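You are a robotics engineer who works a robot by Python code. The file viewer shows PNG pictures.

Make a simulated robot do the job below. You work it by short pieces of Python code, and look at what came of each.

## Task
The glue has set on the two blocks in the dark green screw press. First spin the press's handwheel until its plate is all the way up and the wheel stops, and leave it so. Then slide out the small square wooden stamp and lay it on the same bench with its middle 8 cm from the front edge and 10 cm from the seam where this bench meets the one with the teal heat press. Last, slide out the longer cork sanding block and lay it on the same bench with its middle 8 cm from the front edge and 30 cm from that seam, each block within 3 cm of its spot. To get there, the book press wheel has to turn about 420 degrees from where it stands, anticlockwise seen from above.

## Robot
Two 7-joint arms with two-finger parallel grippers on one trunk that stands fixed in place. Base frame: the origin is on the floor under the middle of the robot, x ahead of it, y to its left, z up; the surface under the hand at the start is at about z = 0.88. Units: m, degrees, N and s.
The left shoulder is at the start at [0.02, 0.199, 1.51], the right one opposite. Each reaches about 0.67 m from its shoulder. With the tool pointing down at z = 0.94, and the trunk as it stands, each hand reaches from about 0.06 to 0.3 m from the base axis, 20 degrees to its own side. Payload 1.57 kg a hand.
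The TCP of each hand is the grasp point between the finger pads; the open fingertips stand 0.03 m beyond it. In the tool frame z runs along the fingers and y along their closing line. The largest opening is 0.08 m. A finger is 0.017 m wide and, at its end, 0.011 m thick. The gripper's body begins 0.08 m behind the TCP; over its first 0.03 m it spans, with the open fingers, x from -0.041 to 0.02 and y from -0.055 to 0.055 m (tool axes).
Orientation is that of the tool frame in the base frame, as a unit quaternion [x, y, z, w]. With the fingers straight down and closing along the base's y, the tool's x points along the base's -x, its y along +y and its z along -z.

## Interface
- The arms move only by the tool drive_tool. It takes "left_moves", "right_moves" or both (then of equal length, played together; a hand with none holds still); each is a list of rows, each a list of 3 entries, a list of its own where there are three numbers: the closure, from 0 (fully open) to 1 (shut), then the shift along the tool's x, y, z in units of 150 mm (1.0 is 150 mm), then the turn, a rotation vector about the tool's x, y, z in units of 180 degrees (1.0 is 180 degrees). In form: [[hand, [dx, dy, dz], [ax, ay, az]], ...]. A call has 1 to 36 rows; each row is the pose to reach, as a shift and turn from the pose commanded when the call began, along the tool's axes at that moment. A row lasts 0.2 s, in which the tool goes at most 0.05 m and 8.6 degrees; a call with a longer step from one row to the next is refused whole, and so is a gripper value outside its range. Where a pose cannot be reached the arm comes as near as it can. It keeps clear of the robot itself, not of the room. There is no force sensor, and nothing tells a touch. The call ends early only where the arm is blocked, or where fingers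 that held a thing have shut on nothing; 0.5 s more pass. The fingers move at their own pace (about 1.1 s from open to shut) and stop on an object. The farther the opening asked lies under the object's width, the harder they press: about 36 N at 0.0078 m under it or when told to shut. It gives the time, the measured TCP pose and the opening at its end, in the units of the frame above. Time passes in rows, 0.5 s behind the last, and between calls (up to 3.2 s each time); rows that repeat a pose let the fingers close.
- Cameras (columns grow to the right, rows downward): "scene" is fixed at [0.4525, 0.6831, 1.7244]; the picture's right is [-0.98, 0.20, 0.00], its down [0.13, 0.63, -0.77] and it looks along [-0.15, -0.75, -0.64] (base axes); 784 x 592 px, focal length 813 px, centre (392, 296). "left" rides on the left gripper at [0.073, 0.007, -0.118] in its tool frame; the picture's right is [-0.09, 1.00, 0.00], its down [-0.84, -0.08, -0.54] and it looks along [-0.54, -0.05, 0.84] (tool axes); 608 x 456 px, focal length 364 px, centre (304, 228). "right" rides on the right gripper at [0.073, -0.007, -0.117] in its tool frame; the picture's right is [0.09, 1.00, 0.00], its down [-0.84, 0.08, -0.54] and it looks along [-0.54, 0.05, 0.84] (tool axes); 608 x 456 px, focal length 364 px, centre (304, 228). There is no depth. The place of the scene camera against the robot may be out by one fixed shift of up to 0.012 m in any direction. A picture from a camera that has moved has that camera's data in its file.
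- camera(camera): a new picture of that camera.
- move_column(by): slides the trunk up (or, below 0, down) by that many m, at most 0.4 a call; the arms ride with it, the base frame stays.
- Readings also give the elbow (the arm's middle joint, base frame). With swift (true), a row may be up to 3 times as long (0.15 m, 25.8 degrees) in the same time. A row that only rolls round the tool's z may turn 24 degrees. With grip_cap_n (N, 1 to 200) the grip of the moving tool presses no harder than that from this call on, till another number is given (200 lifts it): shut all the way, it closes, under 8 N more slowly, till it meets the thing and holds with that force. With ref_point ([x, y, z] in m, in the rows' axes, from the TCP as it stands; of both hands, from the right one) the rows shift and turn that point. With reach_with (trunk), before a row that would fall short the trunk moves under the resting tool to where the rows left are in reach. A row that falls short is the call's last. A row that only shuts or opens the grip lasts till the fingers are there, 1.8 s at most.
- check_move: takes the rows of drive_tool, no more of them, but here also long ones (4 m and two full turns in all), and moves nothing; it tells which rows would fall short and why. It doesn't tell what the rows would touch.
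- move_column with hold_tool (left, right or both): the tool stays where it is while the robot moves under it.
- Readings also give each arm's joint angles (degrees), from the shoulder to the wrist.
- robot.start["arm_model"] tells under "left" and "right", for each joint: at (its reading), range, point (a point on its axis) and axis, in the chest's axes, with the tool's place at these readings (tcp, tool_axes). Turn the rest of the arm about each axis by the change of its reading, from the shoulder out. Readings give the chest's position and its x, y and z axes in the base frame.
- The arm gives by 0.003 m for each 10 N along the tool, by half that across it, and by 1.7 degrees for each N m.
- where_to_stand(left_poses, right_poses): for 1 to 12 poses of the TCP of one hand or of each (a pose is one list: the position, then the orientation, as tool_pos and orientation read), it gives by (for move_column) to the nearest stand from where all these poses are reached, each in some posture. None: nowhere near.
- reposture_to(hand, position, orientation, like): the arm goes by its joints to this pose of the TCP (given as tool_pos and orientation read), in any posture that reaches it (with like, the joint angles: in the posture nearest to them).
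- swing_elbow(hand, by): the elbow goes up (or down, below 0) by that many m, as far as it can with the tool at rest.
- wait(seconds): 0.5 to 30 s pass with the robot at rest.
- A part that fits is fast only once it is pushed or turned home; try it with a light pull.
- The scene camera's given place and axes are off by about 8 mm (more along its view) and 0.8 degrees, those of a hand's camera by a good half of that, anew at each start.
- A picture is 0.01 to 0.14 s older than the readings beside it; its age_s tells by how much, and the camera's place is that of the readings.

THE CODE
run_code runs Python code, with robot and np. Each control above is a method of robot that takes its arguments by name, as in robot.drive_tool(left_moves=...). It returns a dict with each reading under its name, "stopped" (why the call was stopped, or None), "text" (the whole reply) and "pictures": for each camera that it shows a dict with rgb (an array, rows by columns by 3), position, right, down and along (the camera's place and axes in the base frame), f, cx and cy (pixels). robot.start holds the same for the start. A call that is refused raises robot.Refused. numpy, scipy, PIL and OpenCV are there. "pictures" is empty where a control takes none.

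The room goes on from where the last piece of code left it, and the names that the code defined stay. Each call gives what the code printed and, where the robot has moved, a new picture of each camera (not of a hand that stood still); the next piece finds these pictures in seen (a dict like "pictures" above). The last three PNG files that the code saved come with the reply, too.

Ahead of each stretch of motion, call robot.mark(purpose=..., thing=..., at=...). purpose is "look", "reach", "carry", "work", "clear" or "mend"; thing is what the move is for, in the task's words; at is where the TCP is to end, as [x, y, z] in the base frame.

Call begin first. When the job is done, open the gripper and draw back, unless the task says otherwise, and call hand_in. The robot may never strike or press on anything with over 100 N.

Request:
begin()

```text
The code runs in /workdir/runs/start0.
time: 0.0
left_tool_pos: [0.3983, 0.2722, 1.4003]
left_orientation: [0.0, 1.0, 0.0, -0.001]
left_opening: 0.08
left_joint angles: [89.7, 43.5, -63.4, 74.0, 82.0, -115.2, 28.7]
left_elbow: [0.2096, 0.3463, 1.5242]
right_tool_pos: [0.3909, -0.0947, 1.3406]
right_orientation: [0.0, 1.0, 0.001, -0.001]
right_opening: 0.0802
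right_joint angles: [75.7, 16.4, -56.5, 79.4, 69.2, -115.2, 54.2]
right_elbow: [0.2525, -0.2459, 1.4635]
trunk travel left (down, up): [-0.885, 0.355]
chest position: [-0.0002, 0.0005, 1.5093]
chest axes: [[1.0, 0.0, 0.0], [0.0, 1.0, 0.0], [0.0, 0.0, 1.0]]
at 0 s; pictures: scene, right, left
```

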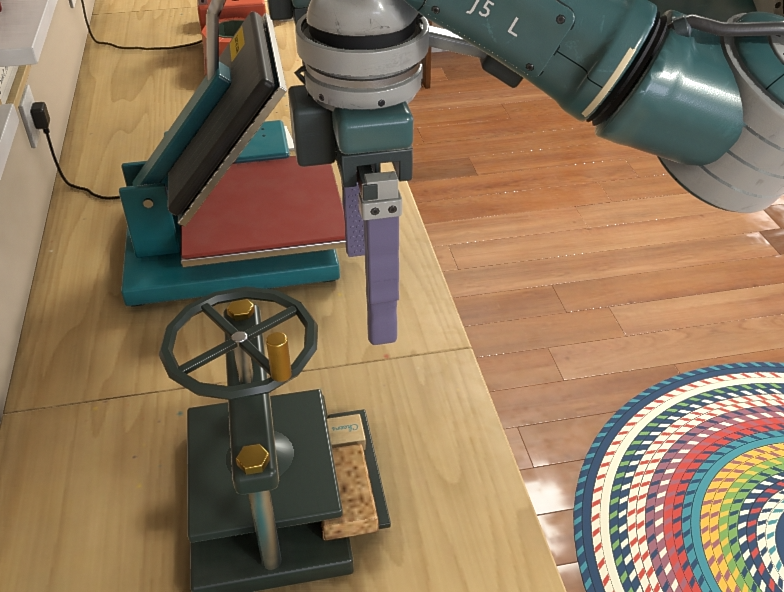

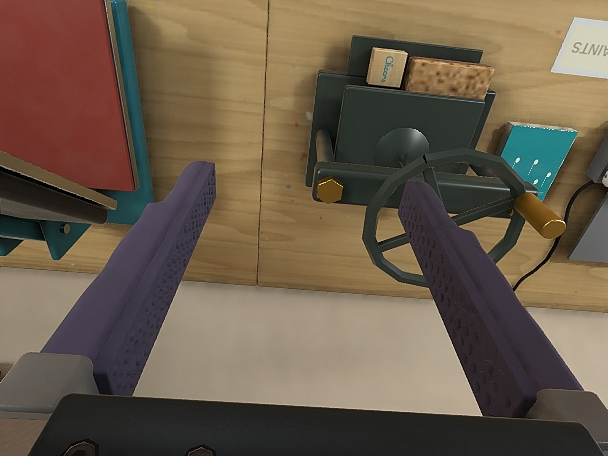

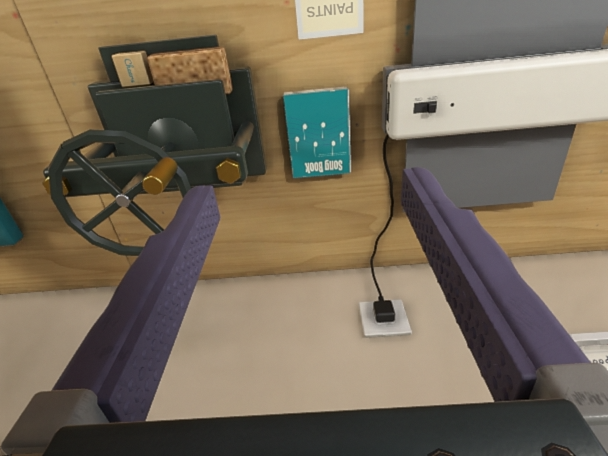

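```python
import numpy as np, json
from PIL import Image
s=robot.start
print(s.keys())
print(s['text'])
print(json.dumps(s['arm_model'],default=lambda o:np.array(o).tolist()))
P0=s['pictures']
for k,p in P0.items():
    print(k,{a:b for a,b in p.items() if a!='rgb'})
    im=Image.fromarray(p['rgb']); im.resize((im.width*2,im.height*2),Image.LANCZOS).save(f'{k}0.png')
```

```text
dict_keys(['stopped', 'text', 'time', 'left_tool_pos', 'left_orientation', 'left_opening', 'left_joint angles', 'left_elbow', 'right_tool_pos', 'right_orientation', 'right_opening', 'right_joint angles', 'right_elbow', 'trunk travel left (down, up)', 'chest position', 'chest axes', 'pictures', 'arm_model'])
time: 0.0
left_tool_pos: [0.3983, 0.2722, 1.4003]
left_orientation: [0.0, 1.0, 0.0, -0.001]
left_opening: 0.08
left_joint angles: [89.7, 43.5, -63.4, 74.0, 82.0, -115.2, 28.7]
left_elbow: [0.2096, 0.3463, 1.5242]
right_tool_pos: [0.3909, -0.0947, 1.3406]
right_orientation: [0.0, 1.0, 0.001, -0.001]
right_opening: 0.0802
right_joint angles: [75.7, 16.4, -56.5, 79.4, 69.2, -115.2, 54.2]
right_elbow: [0.2525, -0.2459, 1.4635]
trunk travel left (down, up): [-0.885, 0.355]
chest position: [-0.0002, 0.0005, 1.5093]
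chest axes: [[1.0, 0.0, 0.0], [0.0, 1.0, 0.0], [0.0, 0.0, 1.0]]
{"left": {"at": [89.65, 43.48, -63.43, 74.02, 81.99, -115.17, 28.7], "range": [[-66.0, 170.0], [-23.0, 147.0], [-147.0, 147.0], [2.0, 144.0], [-164.0, 164.0], [-115.0, 115.0], [-172.0, 172.0]], "point": [[0.02, 0.1378, 0.0], [0.02, 0.1989, 0.0], [0.0721, 0.2483, -0.0003], [0.2098, 0.3465, 0.0106], [0.2797, 0.3378, 0.0373], [0.3989, 0.2726, 0.1011], [0.3989, 0.2726, 0.0461]], "axis": [[0.0, -1.0, 0.0], [0.0061, 0.0, 1.0], [-0.7256, -0.6881, 0.0044], [0.3023, -0.3245, -0.8963], [-0.794, 0.4345, -0.4251], [-0.4802, -0.8772, 0.0002], [0.0002, 0.0001, 1.0]], "slides": [false, false, false, false, false, false, false], "tcp": [0.3989, 0.2726, -0.1089], "tool_axes": [[-1.0, -0.0001, 0.0002], [-0.0001, 1.0, -0.0001], [-0.0002, -0.0001, -1.0]]}, "right": {"at": [75.66, 16.36, -56.49, 79.35, 69.16, -115.16, 54.16], "range": [[-66.0, 170.0], [-23.0, 147.0], [-147.0, 147.0], [2.0, 144.0], [-164.0, 164.0], [-115.0, 115.0], [-172.0, 172.0]], "point": [[0.02, -0.1378, 0.0], [0.02, -0.1989, 0.0], [0.0867, -0.2192, -0.0171], [0.2519, -0.2453, -0.0443], [0.3115, -0.2046, -0.0228], [0.391, -0.0943, 0.041], [0.391, -0.0944, -0.014]], "axis": [[0.0, -1.0, 0.0], [-0.2476, 0.0, -0.9689], [0.9296, -0.2816, -0.2376], [0.0558, -0.5297, 0.8463], [0.5297, 0.7342, 0.4246], [0.8109, -0.5852, 0.0005], [0.0, -0.0008, -1.0]], "slides": [false, false, false, false, false, false, false], "tcp": [0.391, -0.0945, -0.169], "tool_axes": [[-1.0, -0.0004, 0.0], [-0.0004, 1.0, -0.0008], [0.0, -0.0008, -1.0]]}}
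scene {'position': array([0.4525, 0.6831, 1.7244]), 'right': array([-0.9807,  0.1954,  0.    ]), 'down': array([ 0.1257,  0.6308, -0.7657]), 'along': array([-0.1496, -0.7509, -0.6432]), 'f': 813.3, 'cx': 392.0, 'cy': 296.0, 'age_s': 0.09}
right {'position': array([ 0.3171, -0.1006,  1.4582]), 'right': array([-0.0916,  0.9958, -0.0027]), 'down': array([0.8365, 0.0785, 0.5423]), 'along': array([ 0.5403,  0.0475, -0.8401]), 'f': 364.3, 'cx': 304.0, 'cy': 228.0, 'age_s': 0.094}
left {'position': array([0.3251, 0.2787, 1.5199]), 'right': array([ 9.150e-02,  9.958e-01, -9.000e-04]), 'down': array([ 0.8368, -0.0764,  0.5421]), 'along': array([ 0.5398, -0.0503, -0.8403]), 'f': 364.3, 'cx': 304.0, 'cy': 228.0, 'age_s': 0.103}
at 0 s; pictures: scene0.png, right0.png, left0.png
```

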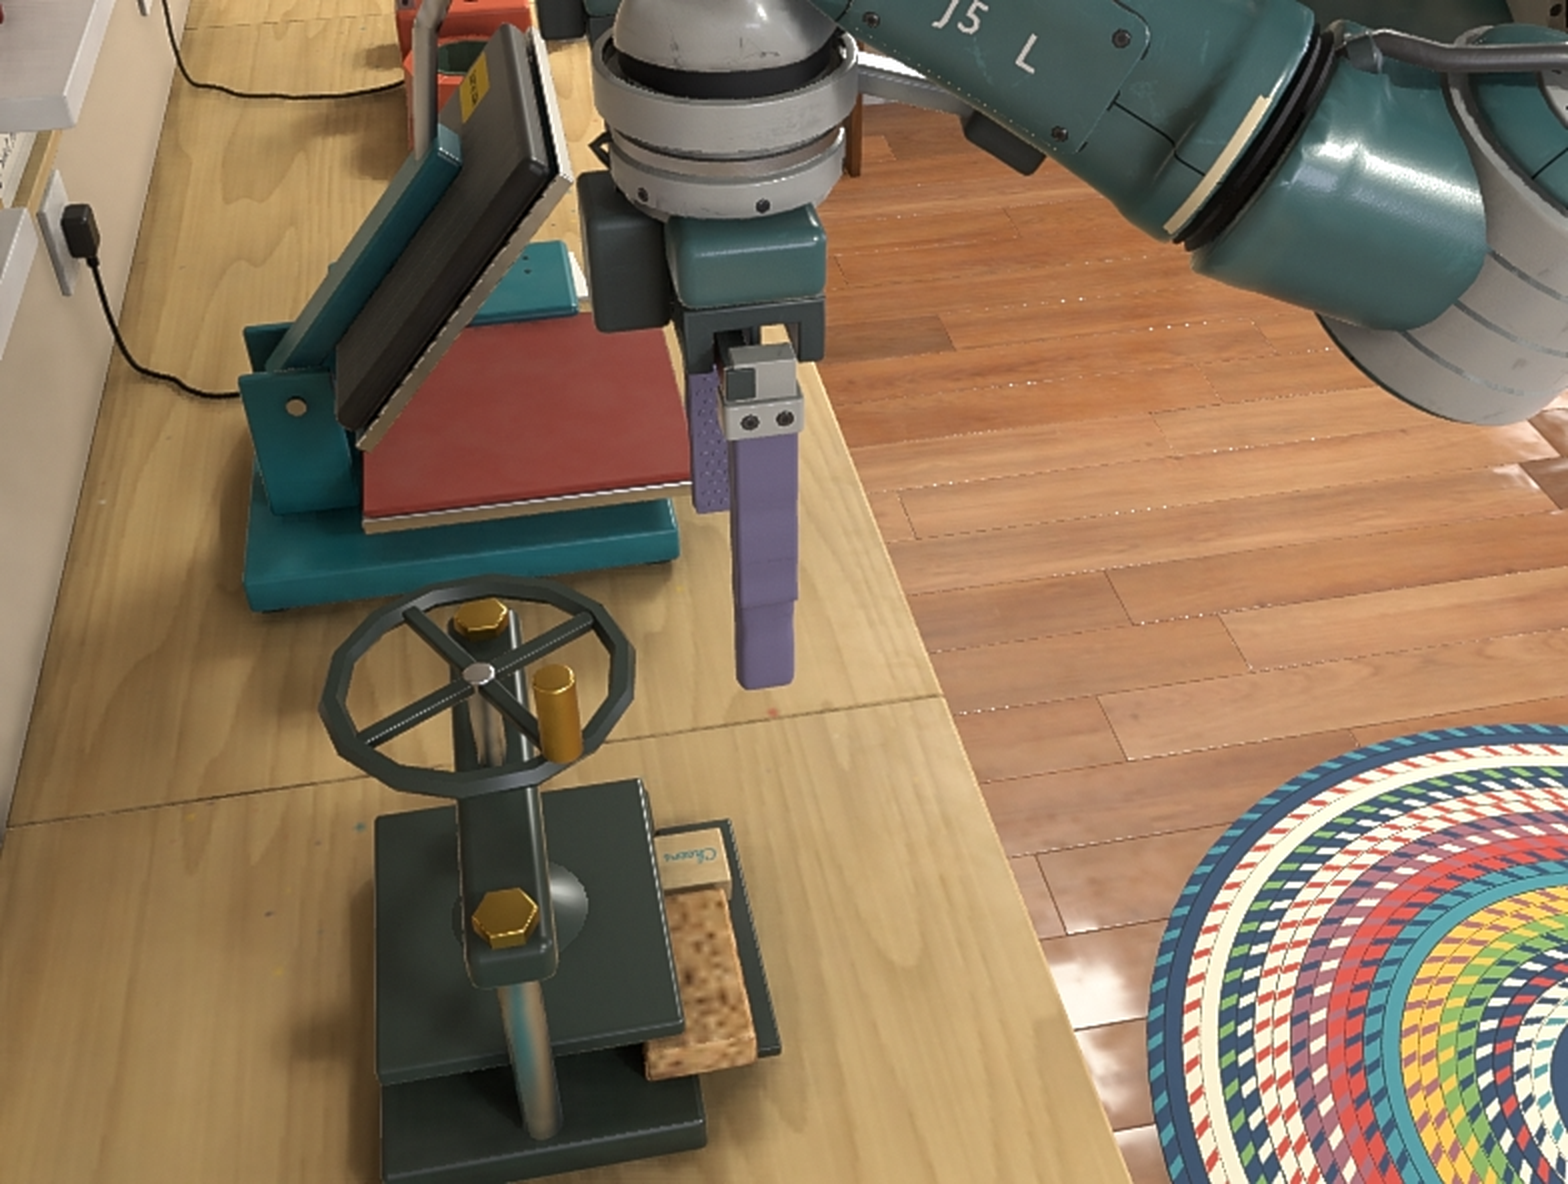

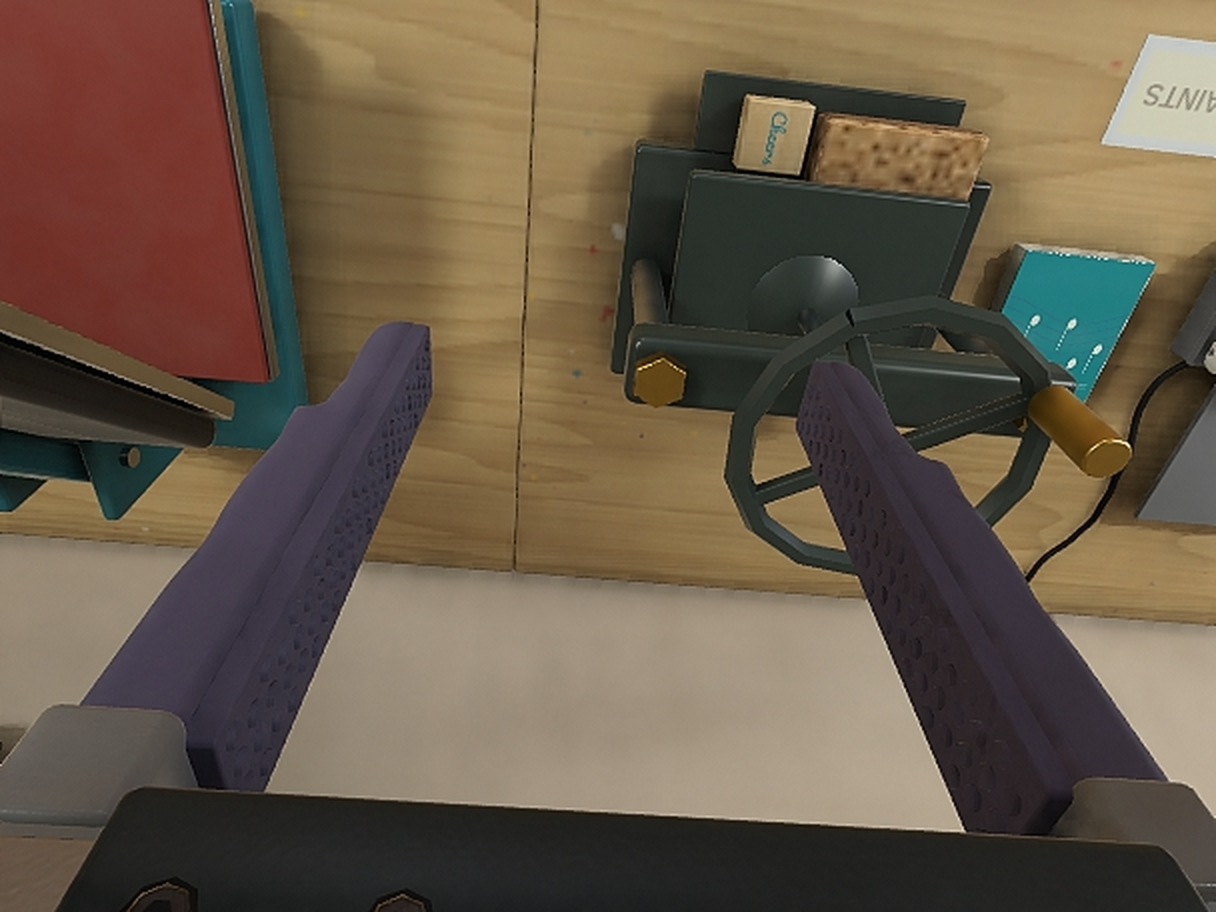

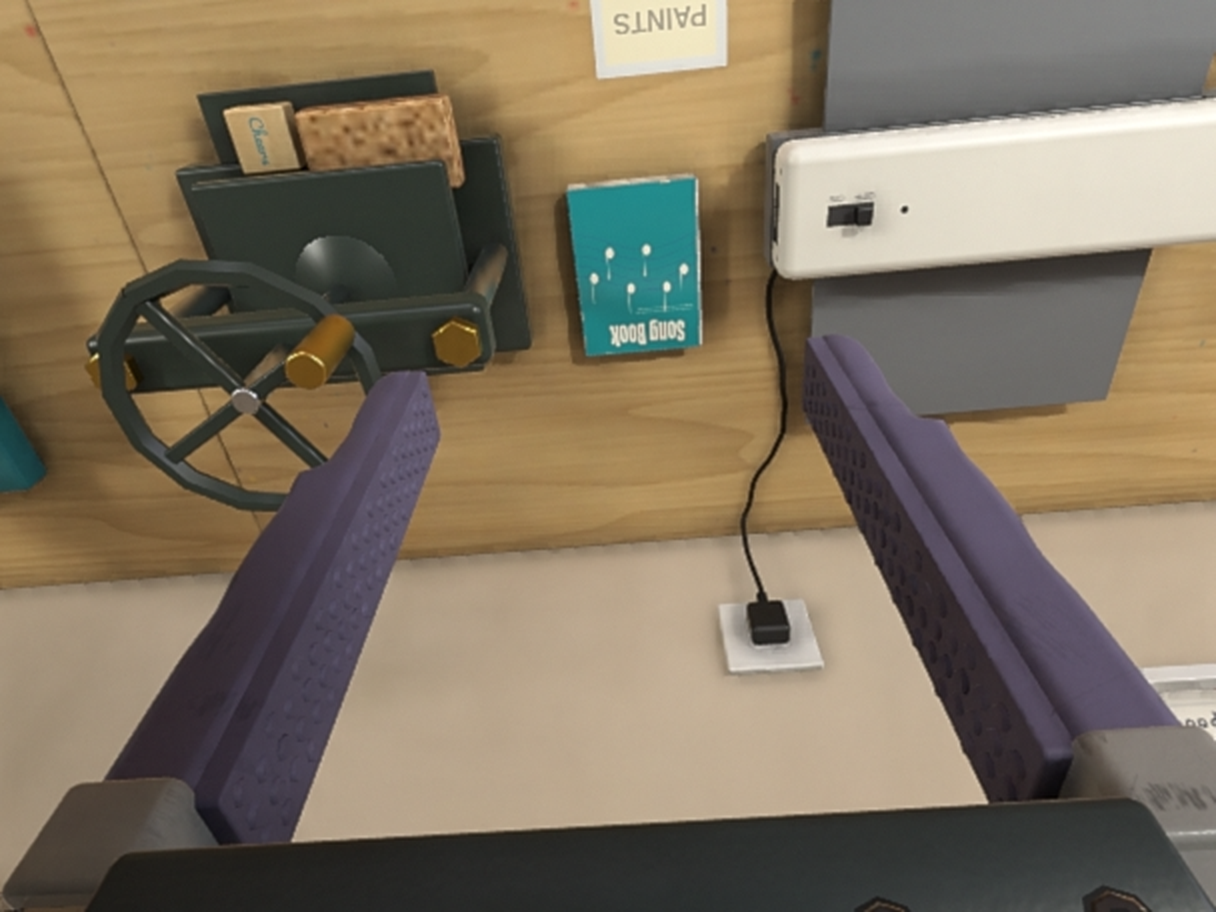

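```python
from PIL import ImageDraw
def crop(p,box,sc,name,step=20):
    im=Image.fromarray(p['rgb']).crop(box); im=im.resize((im.width*sc,im.height*sc),Image.BICUBIC)
    d=ImageDraw.Draw(im)
    for x in range((box[0]//step+1)*step,box[2],step):
        X=(x-box[0])*sc; d.line([(X,0),(X,8)],fill='yellow'); d.text((X+2,8),str(x),fill='yellow')
        for y in range((box[1]//step+1)*step,box[3],step):
            Y=(y-box[1])*sc; d.line([(X-2,Y),(X+2,Y)],fill='cyan');d.line([(X,Y-2),(X,Y+2)],fill='cyan')
    for y in range((box[1]//step+1)*step,box[3],step):
        Y=(y-box[1])*sc; d.line([(0,Y),(8,Y)],fill='yellow'); d.text((10,Y-4),str(y),fill='yellow')
    im.save(name)
crop(P0['scene'],(150,275,410,592),4,'a.png')
crop(P0['right'],(295,20,585,300),4,'b.png')
crop(P0['left'],(30,20,280,270),5,'c.png')
```

```text
at 0 s; pictures: a.png, b.png, c.png
```

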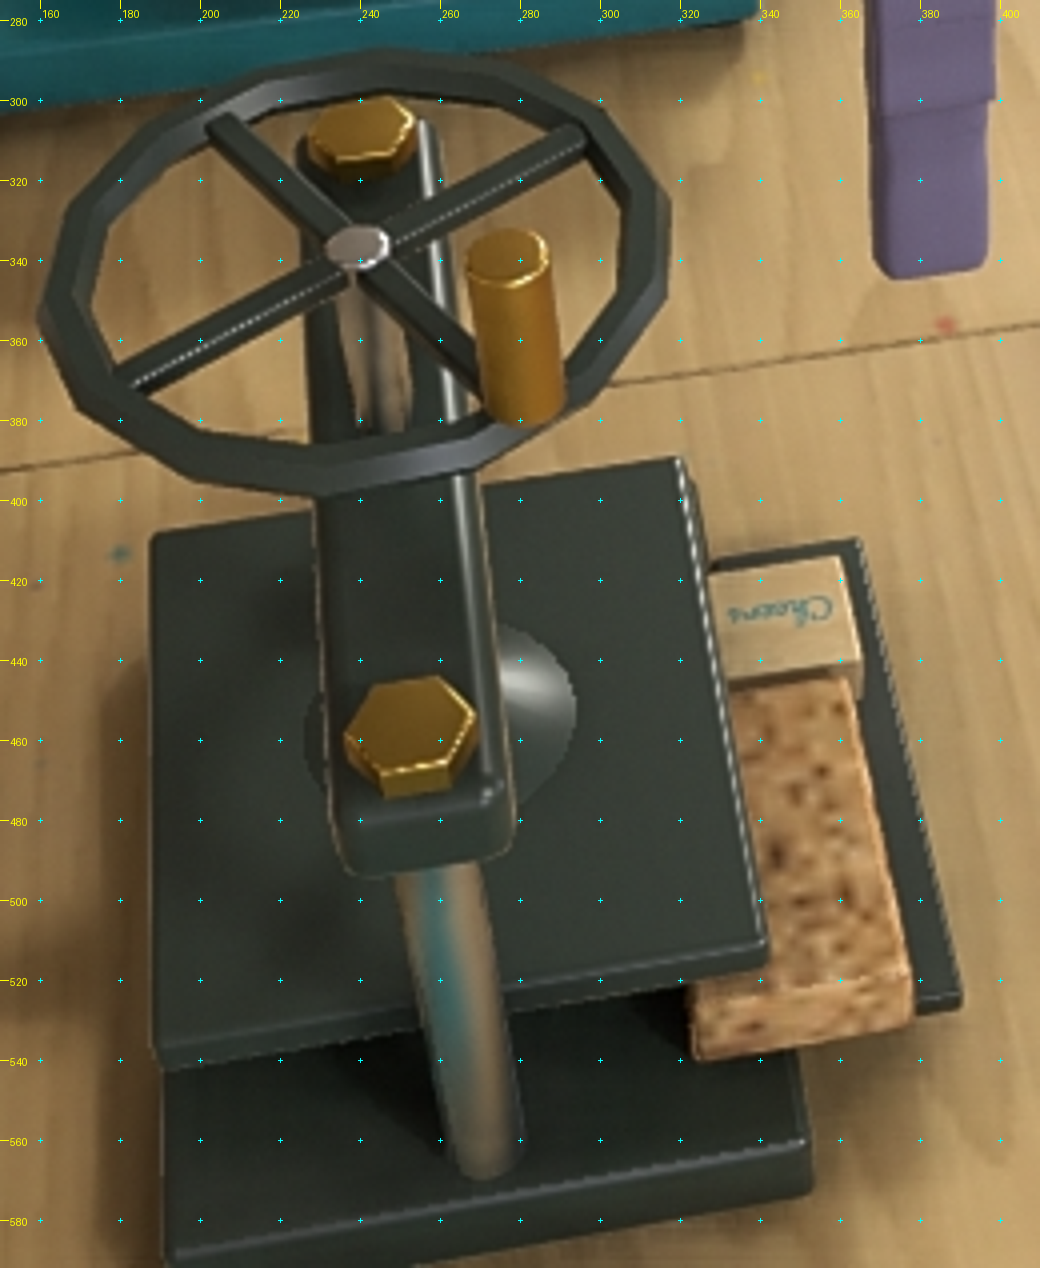

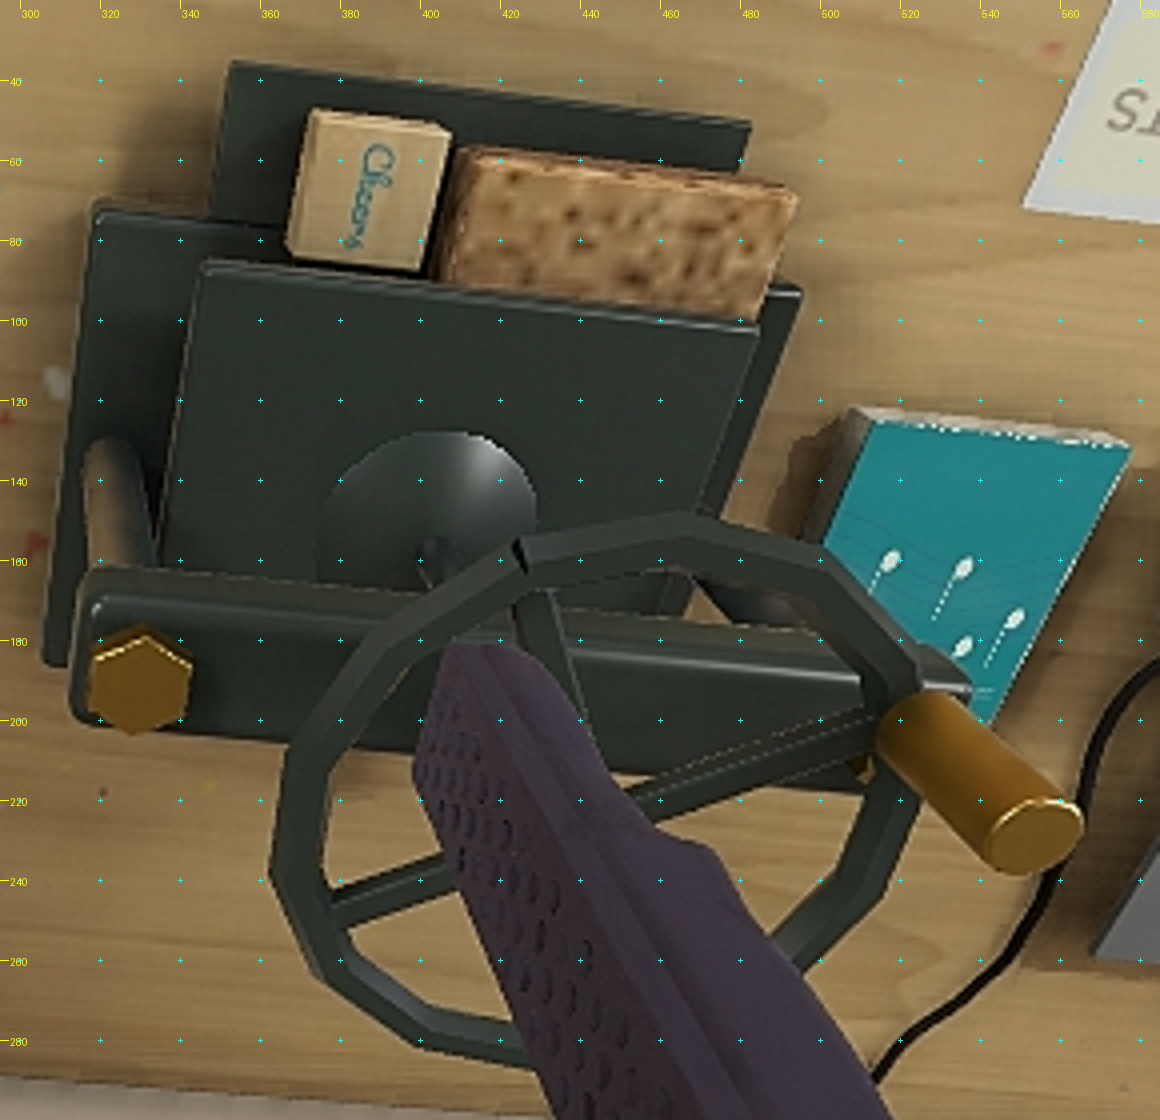

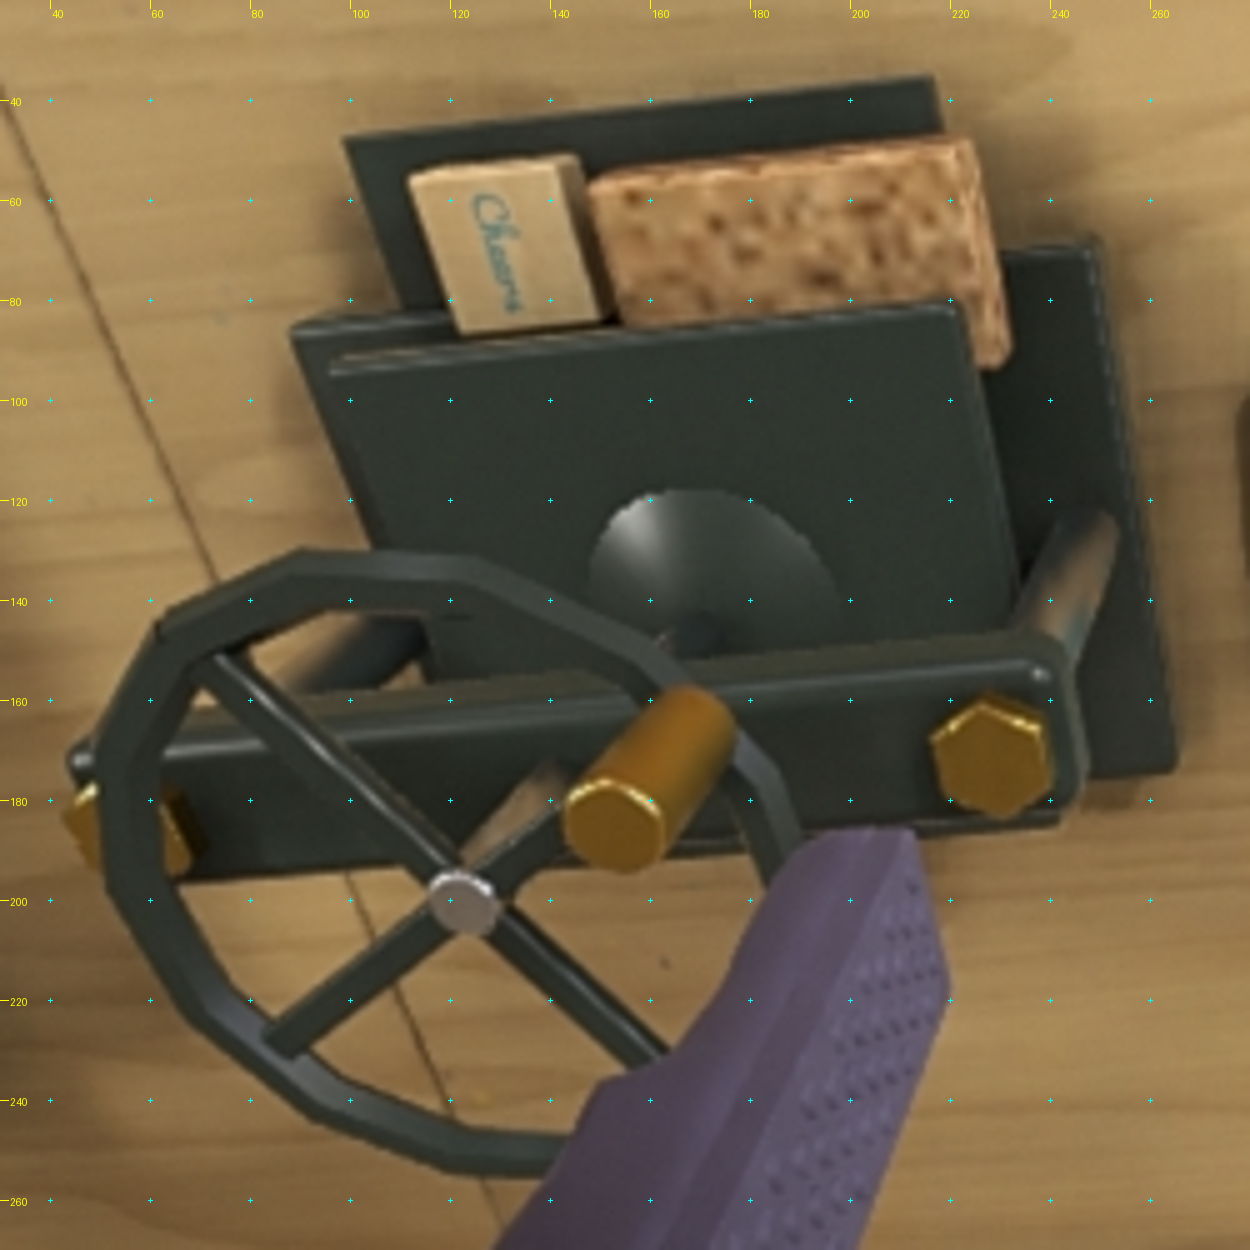

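```python
from scipy.spatial.transform import Rotation as Rot
from scipy.optimize import least_squares
np.set_printoptions(precision=4,suppress=True,linewidth=150)
S=lambda x,y:(150+x/4,275+y/4)
Rr=lambda x,y:(295+x/4,20+y/4)
L=lambda x,y:(30+x/5,20+y/5)
F={'knob':dict(scene=S(507,256),right=Rr(1034,836),left=L(614,826)),
'hub':dict(scene=S(357,246),left=L(463,903)),
'boltR':dict(scene=S(362,127),right=Rr(139,685)),
'boltL':dict(scene=S(409,722),left=L(991,762)),
'trayR':dict(scene=S(860,540),right=Rr(232,64),left=L(343,141)),
'trayL':dict(scene=S(961,997),right=Rr(751,126),left=L(933,79)),
'plateR':dict(scene=S(680,459),right=Rr(203,266),left=L(330,368)),
'plateL':dict(scene=S(765,942),right=Rr(757,329),left=L(955,310)),
'baseL':dict(scene=S(806,1140),right=Rr(801,292),left=L(1098,250)),
'baseR':dict(right=Rr(96,215),left=L(293,335)),
'stampFR':dict(scene=S(838,557),right=Rr(312,121),left=L(410,181)),
'stampFL':dict(scene=S(860,660),right=Rr(450,133),left=L(563,168)),
'corkFL':dict(scene=S(908,972),right=Rr(797,200),left=L(958,152)),
'corkFR':dict(scene=S(846,678),right=Rr(470,165),left=L(590,190)),
'teal':dict(scene=S(120,553),right=(577/2,373/2)),
'red1':dict(scene=S(946,325),left=(15.5,15)),
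'dark':dict(scene=(134.5,457),right=Rr(103,792),left=L(664,963)),
'red2':dict(right=Rr(1052,47),left=(286.5,2)),
'paint':dict(right=Rr(1023,207),left=(298.5,39)),
'bookL':dict(right=Rr(1130,449),left=(347.5,89)),
}
def camR(p):
    M=np.array([p['right'],p['down'],p['along']]).T
    u,_,v=np.linalg.svd(M); return u@v
def proj(p,X):
    q=(np.asarray(X)-p['position'])@camR(p)
    return np.stack([p['cx']+p['f']*q[...,0]/q[...,2],p['cy']+p['f']*q[...,1]/q[...,2]],-1)
def ray(p,uv):
    d=camR(p)@np.array([(uv[0]-p['cx'])/p['f'],(uv[1]-p['cy'])/p['f'],1]); return d/np.linalg.norm(d)
def onz(p,uv,z):
    d=ray(p,uv); return p['position']+d*(z-p['position'][2])/d[2]
def tri(obs):
    A=np.zeros((3,3));b=np.zeros(3)
    for p,uv in obs:
        d=ray(p,uv);M=np.eye(3)-np.outer(d,d);A+=M;b+=M@p['position']
    return np.linalg.solve(A,b)
def adj(p,c):
    R=camR(p); q=dict(p); q['position']=p['position']+R@c[:3]; R2=R@Rot.from_rotvec(c[3:]).as_matrix()
    q['right'],q['down'],q['along']=R2.T; return q
names=list(F); cams=['scene','right','left']
X0=np.array([tri([(P0[c],uv) for c,uv in F[n].items()]) for n in names])
def res(v):
    C={c:adj(P0[c],v[6*i:6*i+6]) for i,c in enumerate(cams)}
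    X=v[18:].reshape(-1,3); r=[]
    for n,x in zip(names,X):
        for c,uv in F[n].items(): r+=list((proj(C[c],x)-uv)/0.7)
    r+=list(v[0:3]/0.008)+list(v[3:6]/np.radians(0.6))
    for i in (6,12): r+=list(v[i:i+3]/0.003)+list(v[i+3:i+6]/np.radians(0.3))
    return np.array(r)
o=least_squares(res,np.r_[np.zeros(18),X0.ravel()])
CAL={c:o.x[6*i:6*i+6] for i,c in enumerate(cams)}
C0={c:adj(P0[c],CAL[c]) for c in cams}
print(CAL,o.cost)
X=dict(zip(names,o.x[18:].reshape(-1,3)))
for n,x0 in zip(names,X0): print(n,x0,X[n],[np.round(proj(C0[c],X[n])-uv,1) for c,uv in F[n].items()])
```

```text
{'scene': array([-0.0077,  0.001 , -0.0006, -0.0056, -0.0049,  0.0063]), 'right': array([ 0.0001,  0.0006, -0.0015, -0.0034,  0.0032, -0.0051]), 'left': array([-0.0001, -0.0015,  0.0009,  0.0049, -0.0022,  0.0037])} 10.83549563302201
knob [0.4578 0.12   1.2084] [0.4616 0.1215 1.2055] [array([-0. , -0.3]), array([-0. , -0.2]), array([0.3, 0.1])]
hub [0.4878 0.0739 1.18  ] [0.4991 0.0558 1.1551] [array([0., 0.]), array([-0.,  0.])]
boltR [ 0.489  -0.0564  1.1069] [ 0.4985 -0.0552  1.1006] [array([0., 0.]), array([-0.,  0.])]
boltL [0.4899 0.1758 1.1209] [0.4997 0.1669 1.1001] [array([0.1, 0.1]), array([-0.1,  0.1])]
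trayR [ 0.3568 -0.0316  0.9238] [ 0.3605 -0.0326  0.9151] [array([-0.1, -0.4]), array([-0.2,  0.1]), array([ 0.5, -0.4])]
trayL [0.3581 0.1447 0.9208] [0.3617 0.1458 0.9144] [array([ 0. , -0.1]), array([-0.1,  0. ]), array([ 0.2, -0. ])]
plateR [ 0.4117 -0.0367  0.9682] [ 0.4161 -0.0377  0.9602] [array([ 0.4, -0.1]), array([-0.2,  0.3]), array([ 0.3, -0.1])]
plateL [0.4132 0.1478 0.9671] [0.4172 0.149  0.9615] [array([-0.1, -0. ]), array([-0. ,  0.2]), array([ 0. , -0.3])]
baseL [0.4086 0.1827 0.9206] [0.4127 0.1838 0.915 ] [array([0.4, 0.6]), array([0.3, 0.4]), array([-1.2,  0.3])]
baseR [ 0.4142 -0.0726  0.9141] [ 0.4122 -0.0717  0.9139] [array([-0.1,  0.5]), array([-0. , -0.5])]
stampFR [ 0.3679 -0.006   0.9455] [ 0.3718 -0.0066  0.9376] [array([-0.3, -0.1]), array([ 0.1, -0.4]), array([0.1, 0.1])]
stampFL [0.3681 0.0386 0.9465] [0.3718 0.0387 0.9394] [array([0.1, 0.4]), array([0.1, 0.6]), array([-0.7, -0.4])]
corkFL [0.375  0.154  0.9508] [0.3787 0.1552 0.9449] [array([-0.3, -0. ]), array([ 0.1, -0.3]), array([0., 0.])]
corkFR [0.3747 0.0464 0.9497] [0.3786 0.0465 0.9426] [array([-0.8,  0. ]), array([ 0.3, -0.8]), array([-0.1,  0.1])]
teal [ 0.5928 -0.1018  0.8955] [ 0.6047 -0.1013  0.8875] [array([0.2, 0.1]), array([-0.1,  0.3])]
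red1 [ 0.3077 -0.1178  0.9354] [ 0.3074 -0.1578  0.8821] [array([0.1, 0. ]), array([-0. ,  0.1])]
dark [ 0.6549 -0.0368  0.8955] [ 0.6626 -0.0376  0.8872] [array([ 0.2, -0.1]), array([-0.2, -0.1]), array([0.4, 0.3])]
red2 [0.3319 0.2514 0.8874] [0.3297 0.2519 0.8889] [array([-0. ,  0.1]), array([-0. , -0.1])]
paint [0.3821 0.2643 0.8886] [0.3797 0.2645 0.891 ] [array([ 0. , -0.1]), array([0. , 0.1])]
bookL [0.4602 0.3363 0.9028] [0.457  0.3355 0.907 ] [array([ 0. , -0.3]), array([0. , 0.3])]
at 0 s; pictures: none, as the robot has not moved
```

```python
zb=0.885
sc=C0['scene']
for nm,uv in dict(seam_front=(471.5,348),seam_back=(4,413),edge1=(565,591),edge2=(408,182),seam_mid=(330,367)).items():
    print(nm,onz(sc,uv,zb),onz(sc,uv,0.88))
print('seam right cam',onz(C0['right'],(269,1),zb),onz(C0['right'],(257.5,284),zb))
print('seam left cam',onz(C0['left'],(12,1),zb),onz(C0['left'],(72,133),zb))
print('heat base corner',onz(sc,(339,279),zb),onz(sc,(125,305),zb))
print('heat lid corner ray',[onz(sc,(285,90),z) for z in (1.1,1.15,1.2,1.25)])
print('cork rear L top',onz(sc,S(692,985),0.944),'bottom',onz(sc,S(696,1060),0.915),'front bottom',onz(sc,S(911,1022),0.915), onz(C0['left'],L(1008,362),0.915))
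print('stamp rear R',onz(C0['right'],Rr(291,258),0.939),'rear L',onz(C0['right'],Rr(420,272),0.939))
print('knob base',onz(sc,S(522,400),1.155),onz(C0['left'],L(690,730),1.155),onz(C0['right'],Rr(920,727),1.155))
AM=s['arm_model']
def fk(side,q,chest=(0,0,1.5093),full=False):
    m=AM[side]; R=np.eye(3); t=np.zeros(3); pts=[]
    for i in range(7):
        a=np.array(m['axis'][i]);a/=np.linalg.norm(a); p=np.array(m['point'][i])
        pts.append(R@p+t+chest)
        Ri=Rot.from_rotvec(a*np.radians(q[i]-m['at'][i])).as_matrix()
        t=R@(p-Ri@p)+t; R=R@Ri
    pos=R@np.array(m['tcp'])+t+chest; Rt=R@np.array(m['tool_axes']).T
    return (pos,Rt,np.array(pts)) if full else (pos,Rt)
def ik(side,pos,Rt,q0,chest=(0,0,1.5093),w=1e-4):
    lo,hi=np.array(AM[side]['range']).T
    q0=np.clip(q0,lo+.1,hi-.1)
    def r(q):
        p,R=fk(side,q,chest); return np.r_[p-pos,0.2*Rot.from_matrix(R@Rt.T).as_rotvec(),w*np.radians(q-q0)]
    o=least_squares(r,q0,bounds=(lo,hi)); return o.x,np.linalg.norm(o.fun[:6])
def toolR(yaw,pitch,flip=False):
    # yaw: heading of fingers; pitch: degrees below horizontal; flip: camera on top
    y_,p_=np.radians([yaw,pitch])
    z=np.array([np.cos(y_)*np.cos(p_),np.sin(y_)*np.cos(p_),-np.sin(p_)])
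    y=np.array([-np.sin(y_),np.cos(y_),0])*(-1 if flip else 1)
    return np.array([np.cross(y,z),y,z]).T
ctr=np.array([0.499,0.056])
for pitch in (55,50,45,40):
  for yaw in (-20,):
    q=np.array(s['left_joint angles']); print(pitch,yaw)
    for a in range(120,541,60):
        p=np.r_[ctr+0.0755*np.array([np.cos(np.radians(a)),np.sin(np.radians(a))]),1.192]
        q,e=ik('left',p,toolR(yaw,pitch),q); print(' ',a,np.round(q),round(e,4))
```

```text
seam_front [ 0.1816 -0.1464  0.885 ] [ 0.1799 -0.1514  0.88  ]
seam_back [ 0.8421 -0.1533  0.885 ] [ 0.8443 -0.1583  0.88  ]
edge1 [0.1841 0.2504 0.885 ] [0.1825 0.2478 0.88  ]
edge2 [ 0.1779 -0.6102  0.885 ] [ 0.1762 -0.6179  0.88  ]
seam_mid [ 0.3923 -0.15    0.885 ] [ 0.3919 -0.1549  0.88  ]
seam right cam [ 0.3327 -0.1477  0.885 ] [ 0.8378 -0.1488  0.885 ]
seam left cam [ 0.2898 -0.1515  0.885 ] [ 0.4891 -0.1499  0.885 ]
heat base corner [ 0.3499 -0.347   0.885 ] [ 0.6905 -0.352   0.885 ]
heat lid corner ray [array([ 0.3932, -0.6037,  1.1   ]), array([ 0.3986, -0.5006,  1.15  ]), array([ 0.4039, -0.3976,  1.2   ]), array([ 0.4093, -0.2945,  1.25  ])]
cork rear L top [0.4383 0.1467 0.944 ] bottom [0.4396 0.1517 0.915 ] front bottom [0.3775 0.1517 0.915 ] [0.4424 0.1514 0.915 ]
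stamp rear R [ 0.4143 -0.0055  0.939 ] rear L [0.4144 0.0391 0.939 ]
knob base [0.4628 0.119  1.155 ] [0.4631 0.1192 1.155 ] [0.4636 0.1243 1.155 ]
55 -20
  120 [ 53.  36. -72.  91.  40. -57.  38.] 0.0
  180 [ 51.  28. -74.  99.  30. -67.  50.] 0.0
  240 [ 56.  10. -74.  76.  31. -64.  47.] 0.0
  300 [ 65. -10. -67.  25.  44. -45.  19.] 0.0
  360 [ 67.  -7. -53.  13.  48. -40.  -2.] 0.0107
  420 [ 71.  -4. -24.   2.  36. -44. -23.] 0.0252
  480 [ 72.  -5.  86.   2. -73. -54. -25.] 0.0816
  540 [  72.  -19.  106.    2. -111.  -56.   -2.] 0.0987
50 -20
  120 [ 49.  38. -70.  94.  33. -53.  41.] 0.0
  180 [ 46.  29. -72. 101.  22. -64.  52.] 0.0
  240 [ 52.  12. -73.  80.  23. -62.  50.] 0.0
  300 [ 61.  -3. -68.  40.  35. -45.  29.] 0.0
  360 [ 66.  -7. -59.  13.  54. -34.  -3.] 0.0022
  420 [  71.   -3. -117.    2.  134.  -37.  -28.] 0.034
  480 [  71.   -2. -145.    2.  164.  -49.  -30.] 0.0915
  540 [  71.  -18. -147.    2.  142.  -51.   -1.] 0.1099
45 -20
  120 [ 45.  39. -67.  96.  26. -49.  44.] 0.0
  180 [ 41.  30. -69. 103.  14. -61.  53.] 0.0
  240 [ 47.  13. -70.  83.  14. -59.  51.] 0.0
  300 [ 57.   0. -68.  47.  27. -42.  36.] 0.0
  360 [ 61.   1. -62.  31.  44. -33.  11.] 0.0
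  420 [ 50.  24. -60.  66.  39. -42.  21.] 0.0
  480 [ 37.  36. -57.  96.  25. -52.  36.] 0.0
  540 [ 34.  27. -59. 103.  13. -63.  44.] 0.0
40 -20
  120 [ 39.  39. -63.  97.  18. -45.  46.] 0.0
  180 [ 35.  30. -65. 104.   6. -58.  53.] 0.0
  240 [ 41.  13. -67.  85.   6. -56.  51.] 0.0
  300 [ 53.   2. -65.  52.  17. -39.  40.] 0.0
  360 [ 57.   6. -64.  39.  37. -29.  20.] 0.0
  420 [ 48.  26. -61.  69.  33. -36.  26.] 0.0
  480 [ 34.  37. -56.  97.  19. -46.  39.] 0.0
  540 [ 30.  28. -58. 104.   6. -58.  46.] 0.0
at 0 s; pictures: none, as the robot has not moved
```

```python
from scipy.spatial.transform import Slerp
CMD={h:[np.array(s[h+'_tool_pos']),Rot.from_quat(s[h+'_orientation']).as_matrix(),0.0] for h in ('left','right')}
def rows(h,poses,frm=None):
    p0,R0=(frm or CMD[h])[:2]
    return [[float(np.clip(g,0,1)),(R0.T@(p-p0)/0.15).tolist(),(Rot.from_matrix(R0.T@R).as_rotvec()/np.pi).tolist()] for p,R,g in poses]
def ease(n):
    v=np.minimum(np.minimum(np.arange(1,n+1),np.arange(n,0,-1)),3.0); return np.cumsum(v)/v.sum()
def line(a,b,n):
    sl=Slerp([0,1],Rot.from_matrix([a[1],b[1]]))
    return [[a[0]+(b[0]-a[0])*t,sl(min(t,1)).as_matrix(),a[2]+(b[2]-a[2])*t] for t in ease(n)]
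def drive(left=None,right=None,**kw):
    global last
    k={}
    if left: k['left_moves']=rows('left',left)
    if right: k['right_moves']=rows('right',right)
    last=robot.drive_tool(**k,**kw); print(last['text'])
    for h,ps in (('left',left),('right',right)):
        if ps:
            CMD[h]=list(ps[-1]); print(h,'err',np.array(last[h+'_tool_pos'])-CMD[h][0],np.degrees((Rot.from_quat(last[h+'_orientation'])*Rot.from_matrix(CMD[h][1]).inv()).as_rotvec()))
    if last['stopped']: print('STOPPED',last['stopped'])
    return last
RW=toolR(-20,45)
kp=np.array([0.4616,0.1215,1.192])
pre=[kp-0.075*RW[:,2],RW,0.35]
lp=line(CMD['left'],pre,9)
rp=line(CMD['right'],[np.array([0.36,-0.19,1.31]),CMD['right'][1],0],9)
print(robot.check_move(left_moves=rows('left',lp),right_moves=rows('right',rp))['text'])
circ=[[np.r_[ctr+0.0755*np.array([np.cos(np.radians(a)),np.sin(np.radians(a))]),1.192],RW,1] for a in range(120,541,20)]
print(robot.check_move(left_moves=rows('left',lp+circ),right_moves=rows('right',rp+[rp[-1]]*len(circ)))['text'])
print(robot.check_move(left_moves=rows('left',lp+circ))['text'])
```

```text
every row is in reach
every row is in reach
every row is in reach
at 0 s; pictures: scene
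```

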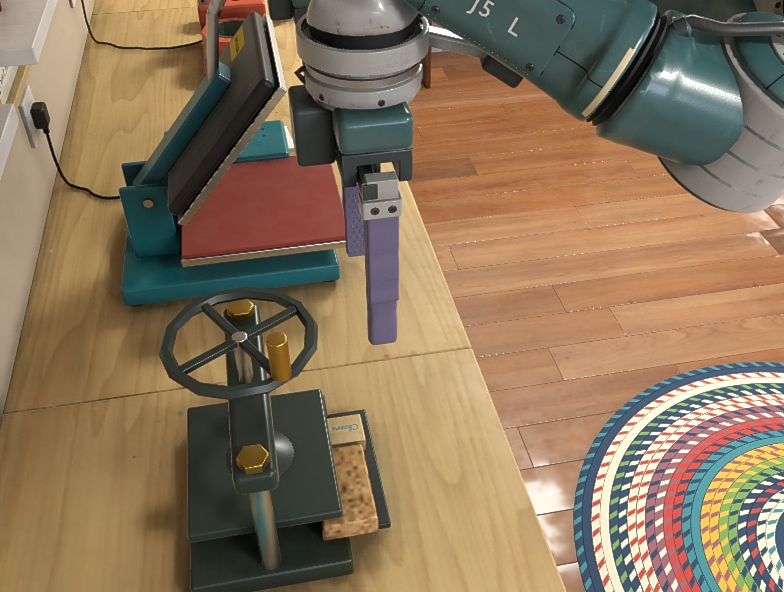

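```python
RW=toolR(-20,42)
pre=[kp-0.075*RW[:,2],RW,0.35]
lp=line(CMD['left'],pre,9)
rp=line(CMD['right'],[np.array([0.36,-0.18,1.31]),CMD['right'][1],0],9)
robot.mark(purpose='reach',thing="the press's handwheel knob",at=kp.tolist())
r=drive(lp,rp)
```

```text
time: 2.3
left_tool_pos: [0.4099, 0.1403, 1.2423]
left_orientation: [0.158, 0.899, -0.071, 0.403]
left_opening: 0.0517
left_joint angles: [51.3, 55.3, -76.9, 120.8, 21.4, -53.5, 59.9]
left_elbow: [0.1463, 0.3802, 1.4166]
right_tool_pos: [0.3596, -0.1803, 1.3102]
right_orientation: [0.0, 1.0, 0.001, -0.001]
right_opening: 0.0802
right_joint angles: [79.2, 42.2, -72.6, 98.5, 83.4, -101.1, 54.5]
right_elbow: [0.2108, -0.341, 1.4813]
left joints allow a turn about the tool's z of: [190.0, -200.0]
right joints allow a turn about the tool's z of: [120.0, -220.0]
trunk travel left (down, up): [-0.885, 0.355]
chest position: [-0.0002, 0.0005, 1.5092]
chest axes: [[1.0, 0.0, 0.0], [0.0, 1.0, 0.0], [0.0, 0.0, 1.0]]
left err [ 0.0007 -0.0003  0.0001] [-0.1172 -0.2704  0.0561]
right err [-0.0004 -0.0003  0.0002] [-0. -0.  0.]
at 2 s; pictures: scene, right, left
```

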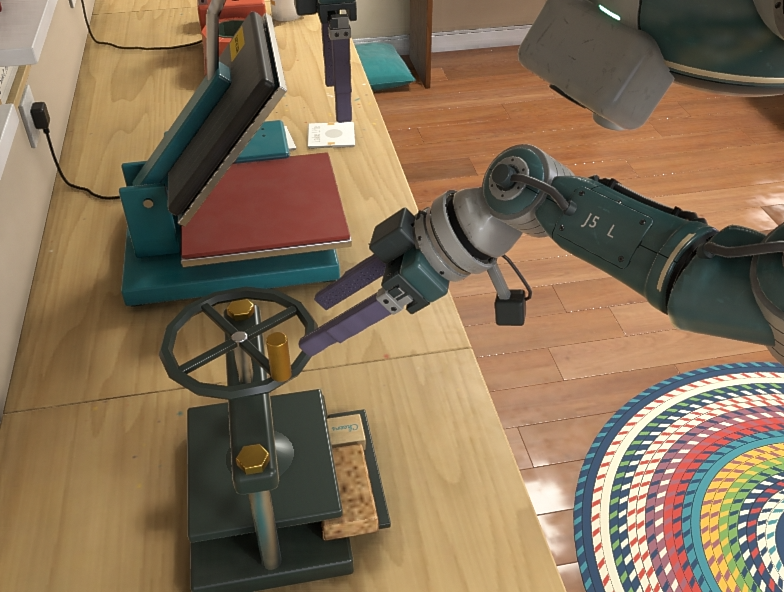

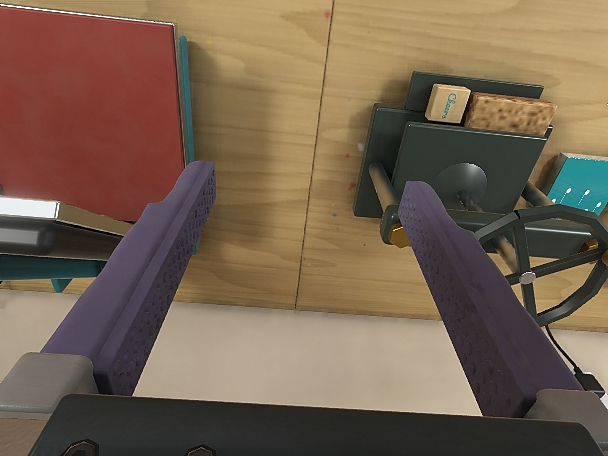

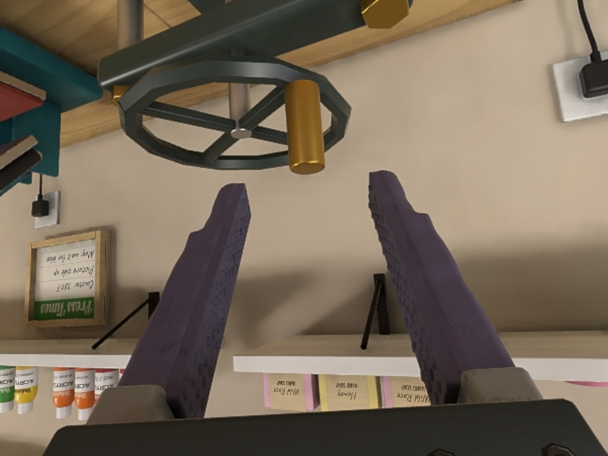

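```python
P1=dict(seen); C1={c:adj(P1[c],CAL[c]) for c in P1}
for c in C1: print(c,[ (n,np.round(proj(C1[c],X[n]),1)) for n in ('knob','hub','boltL','boltR')])
crop(P1['left'],(100,0,420,200),4,'a.png')
crop(P1['right'],(340,50,608,330),4,'b.png')
crop(P1['scene'],(270,200,440,390),6,'c.png')
for sgn in (1,-1):
    tip=np.array(r['left_tool_pos'])+RW@np.array([0,sgn*0.0258,0.03]); print(proj(C1['scene'],tip),proj(C1['left'],tip))
```

```text
scene [('knob', array([276.7, 338.7])), ('hub', array([239.3, 336.5])), ('boltL', array([252.3, 455.6])), ('boltR', array([240.5, 306.8]))]
right [('knob', array([654.9, 289.3])), ('hub', array([527.1, 277.6])), ('boltL', array([596.5, 253.2])), ('boltR', array([404. , 236.9]))]
left [('knob', array([308.2, 173.4])), ('hub', array([241. , 137.2])), ('boltL', array([384.2,  17.6])), ('boltR', array([130.6, 106.9]))]
[303.2208 348.3956] [364.1126 181.8567]
[316.1179 310.3349] [250.6428 191.7706]
at 2 s; pictures: a.png, b.png, c.png
```

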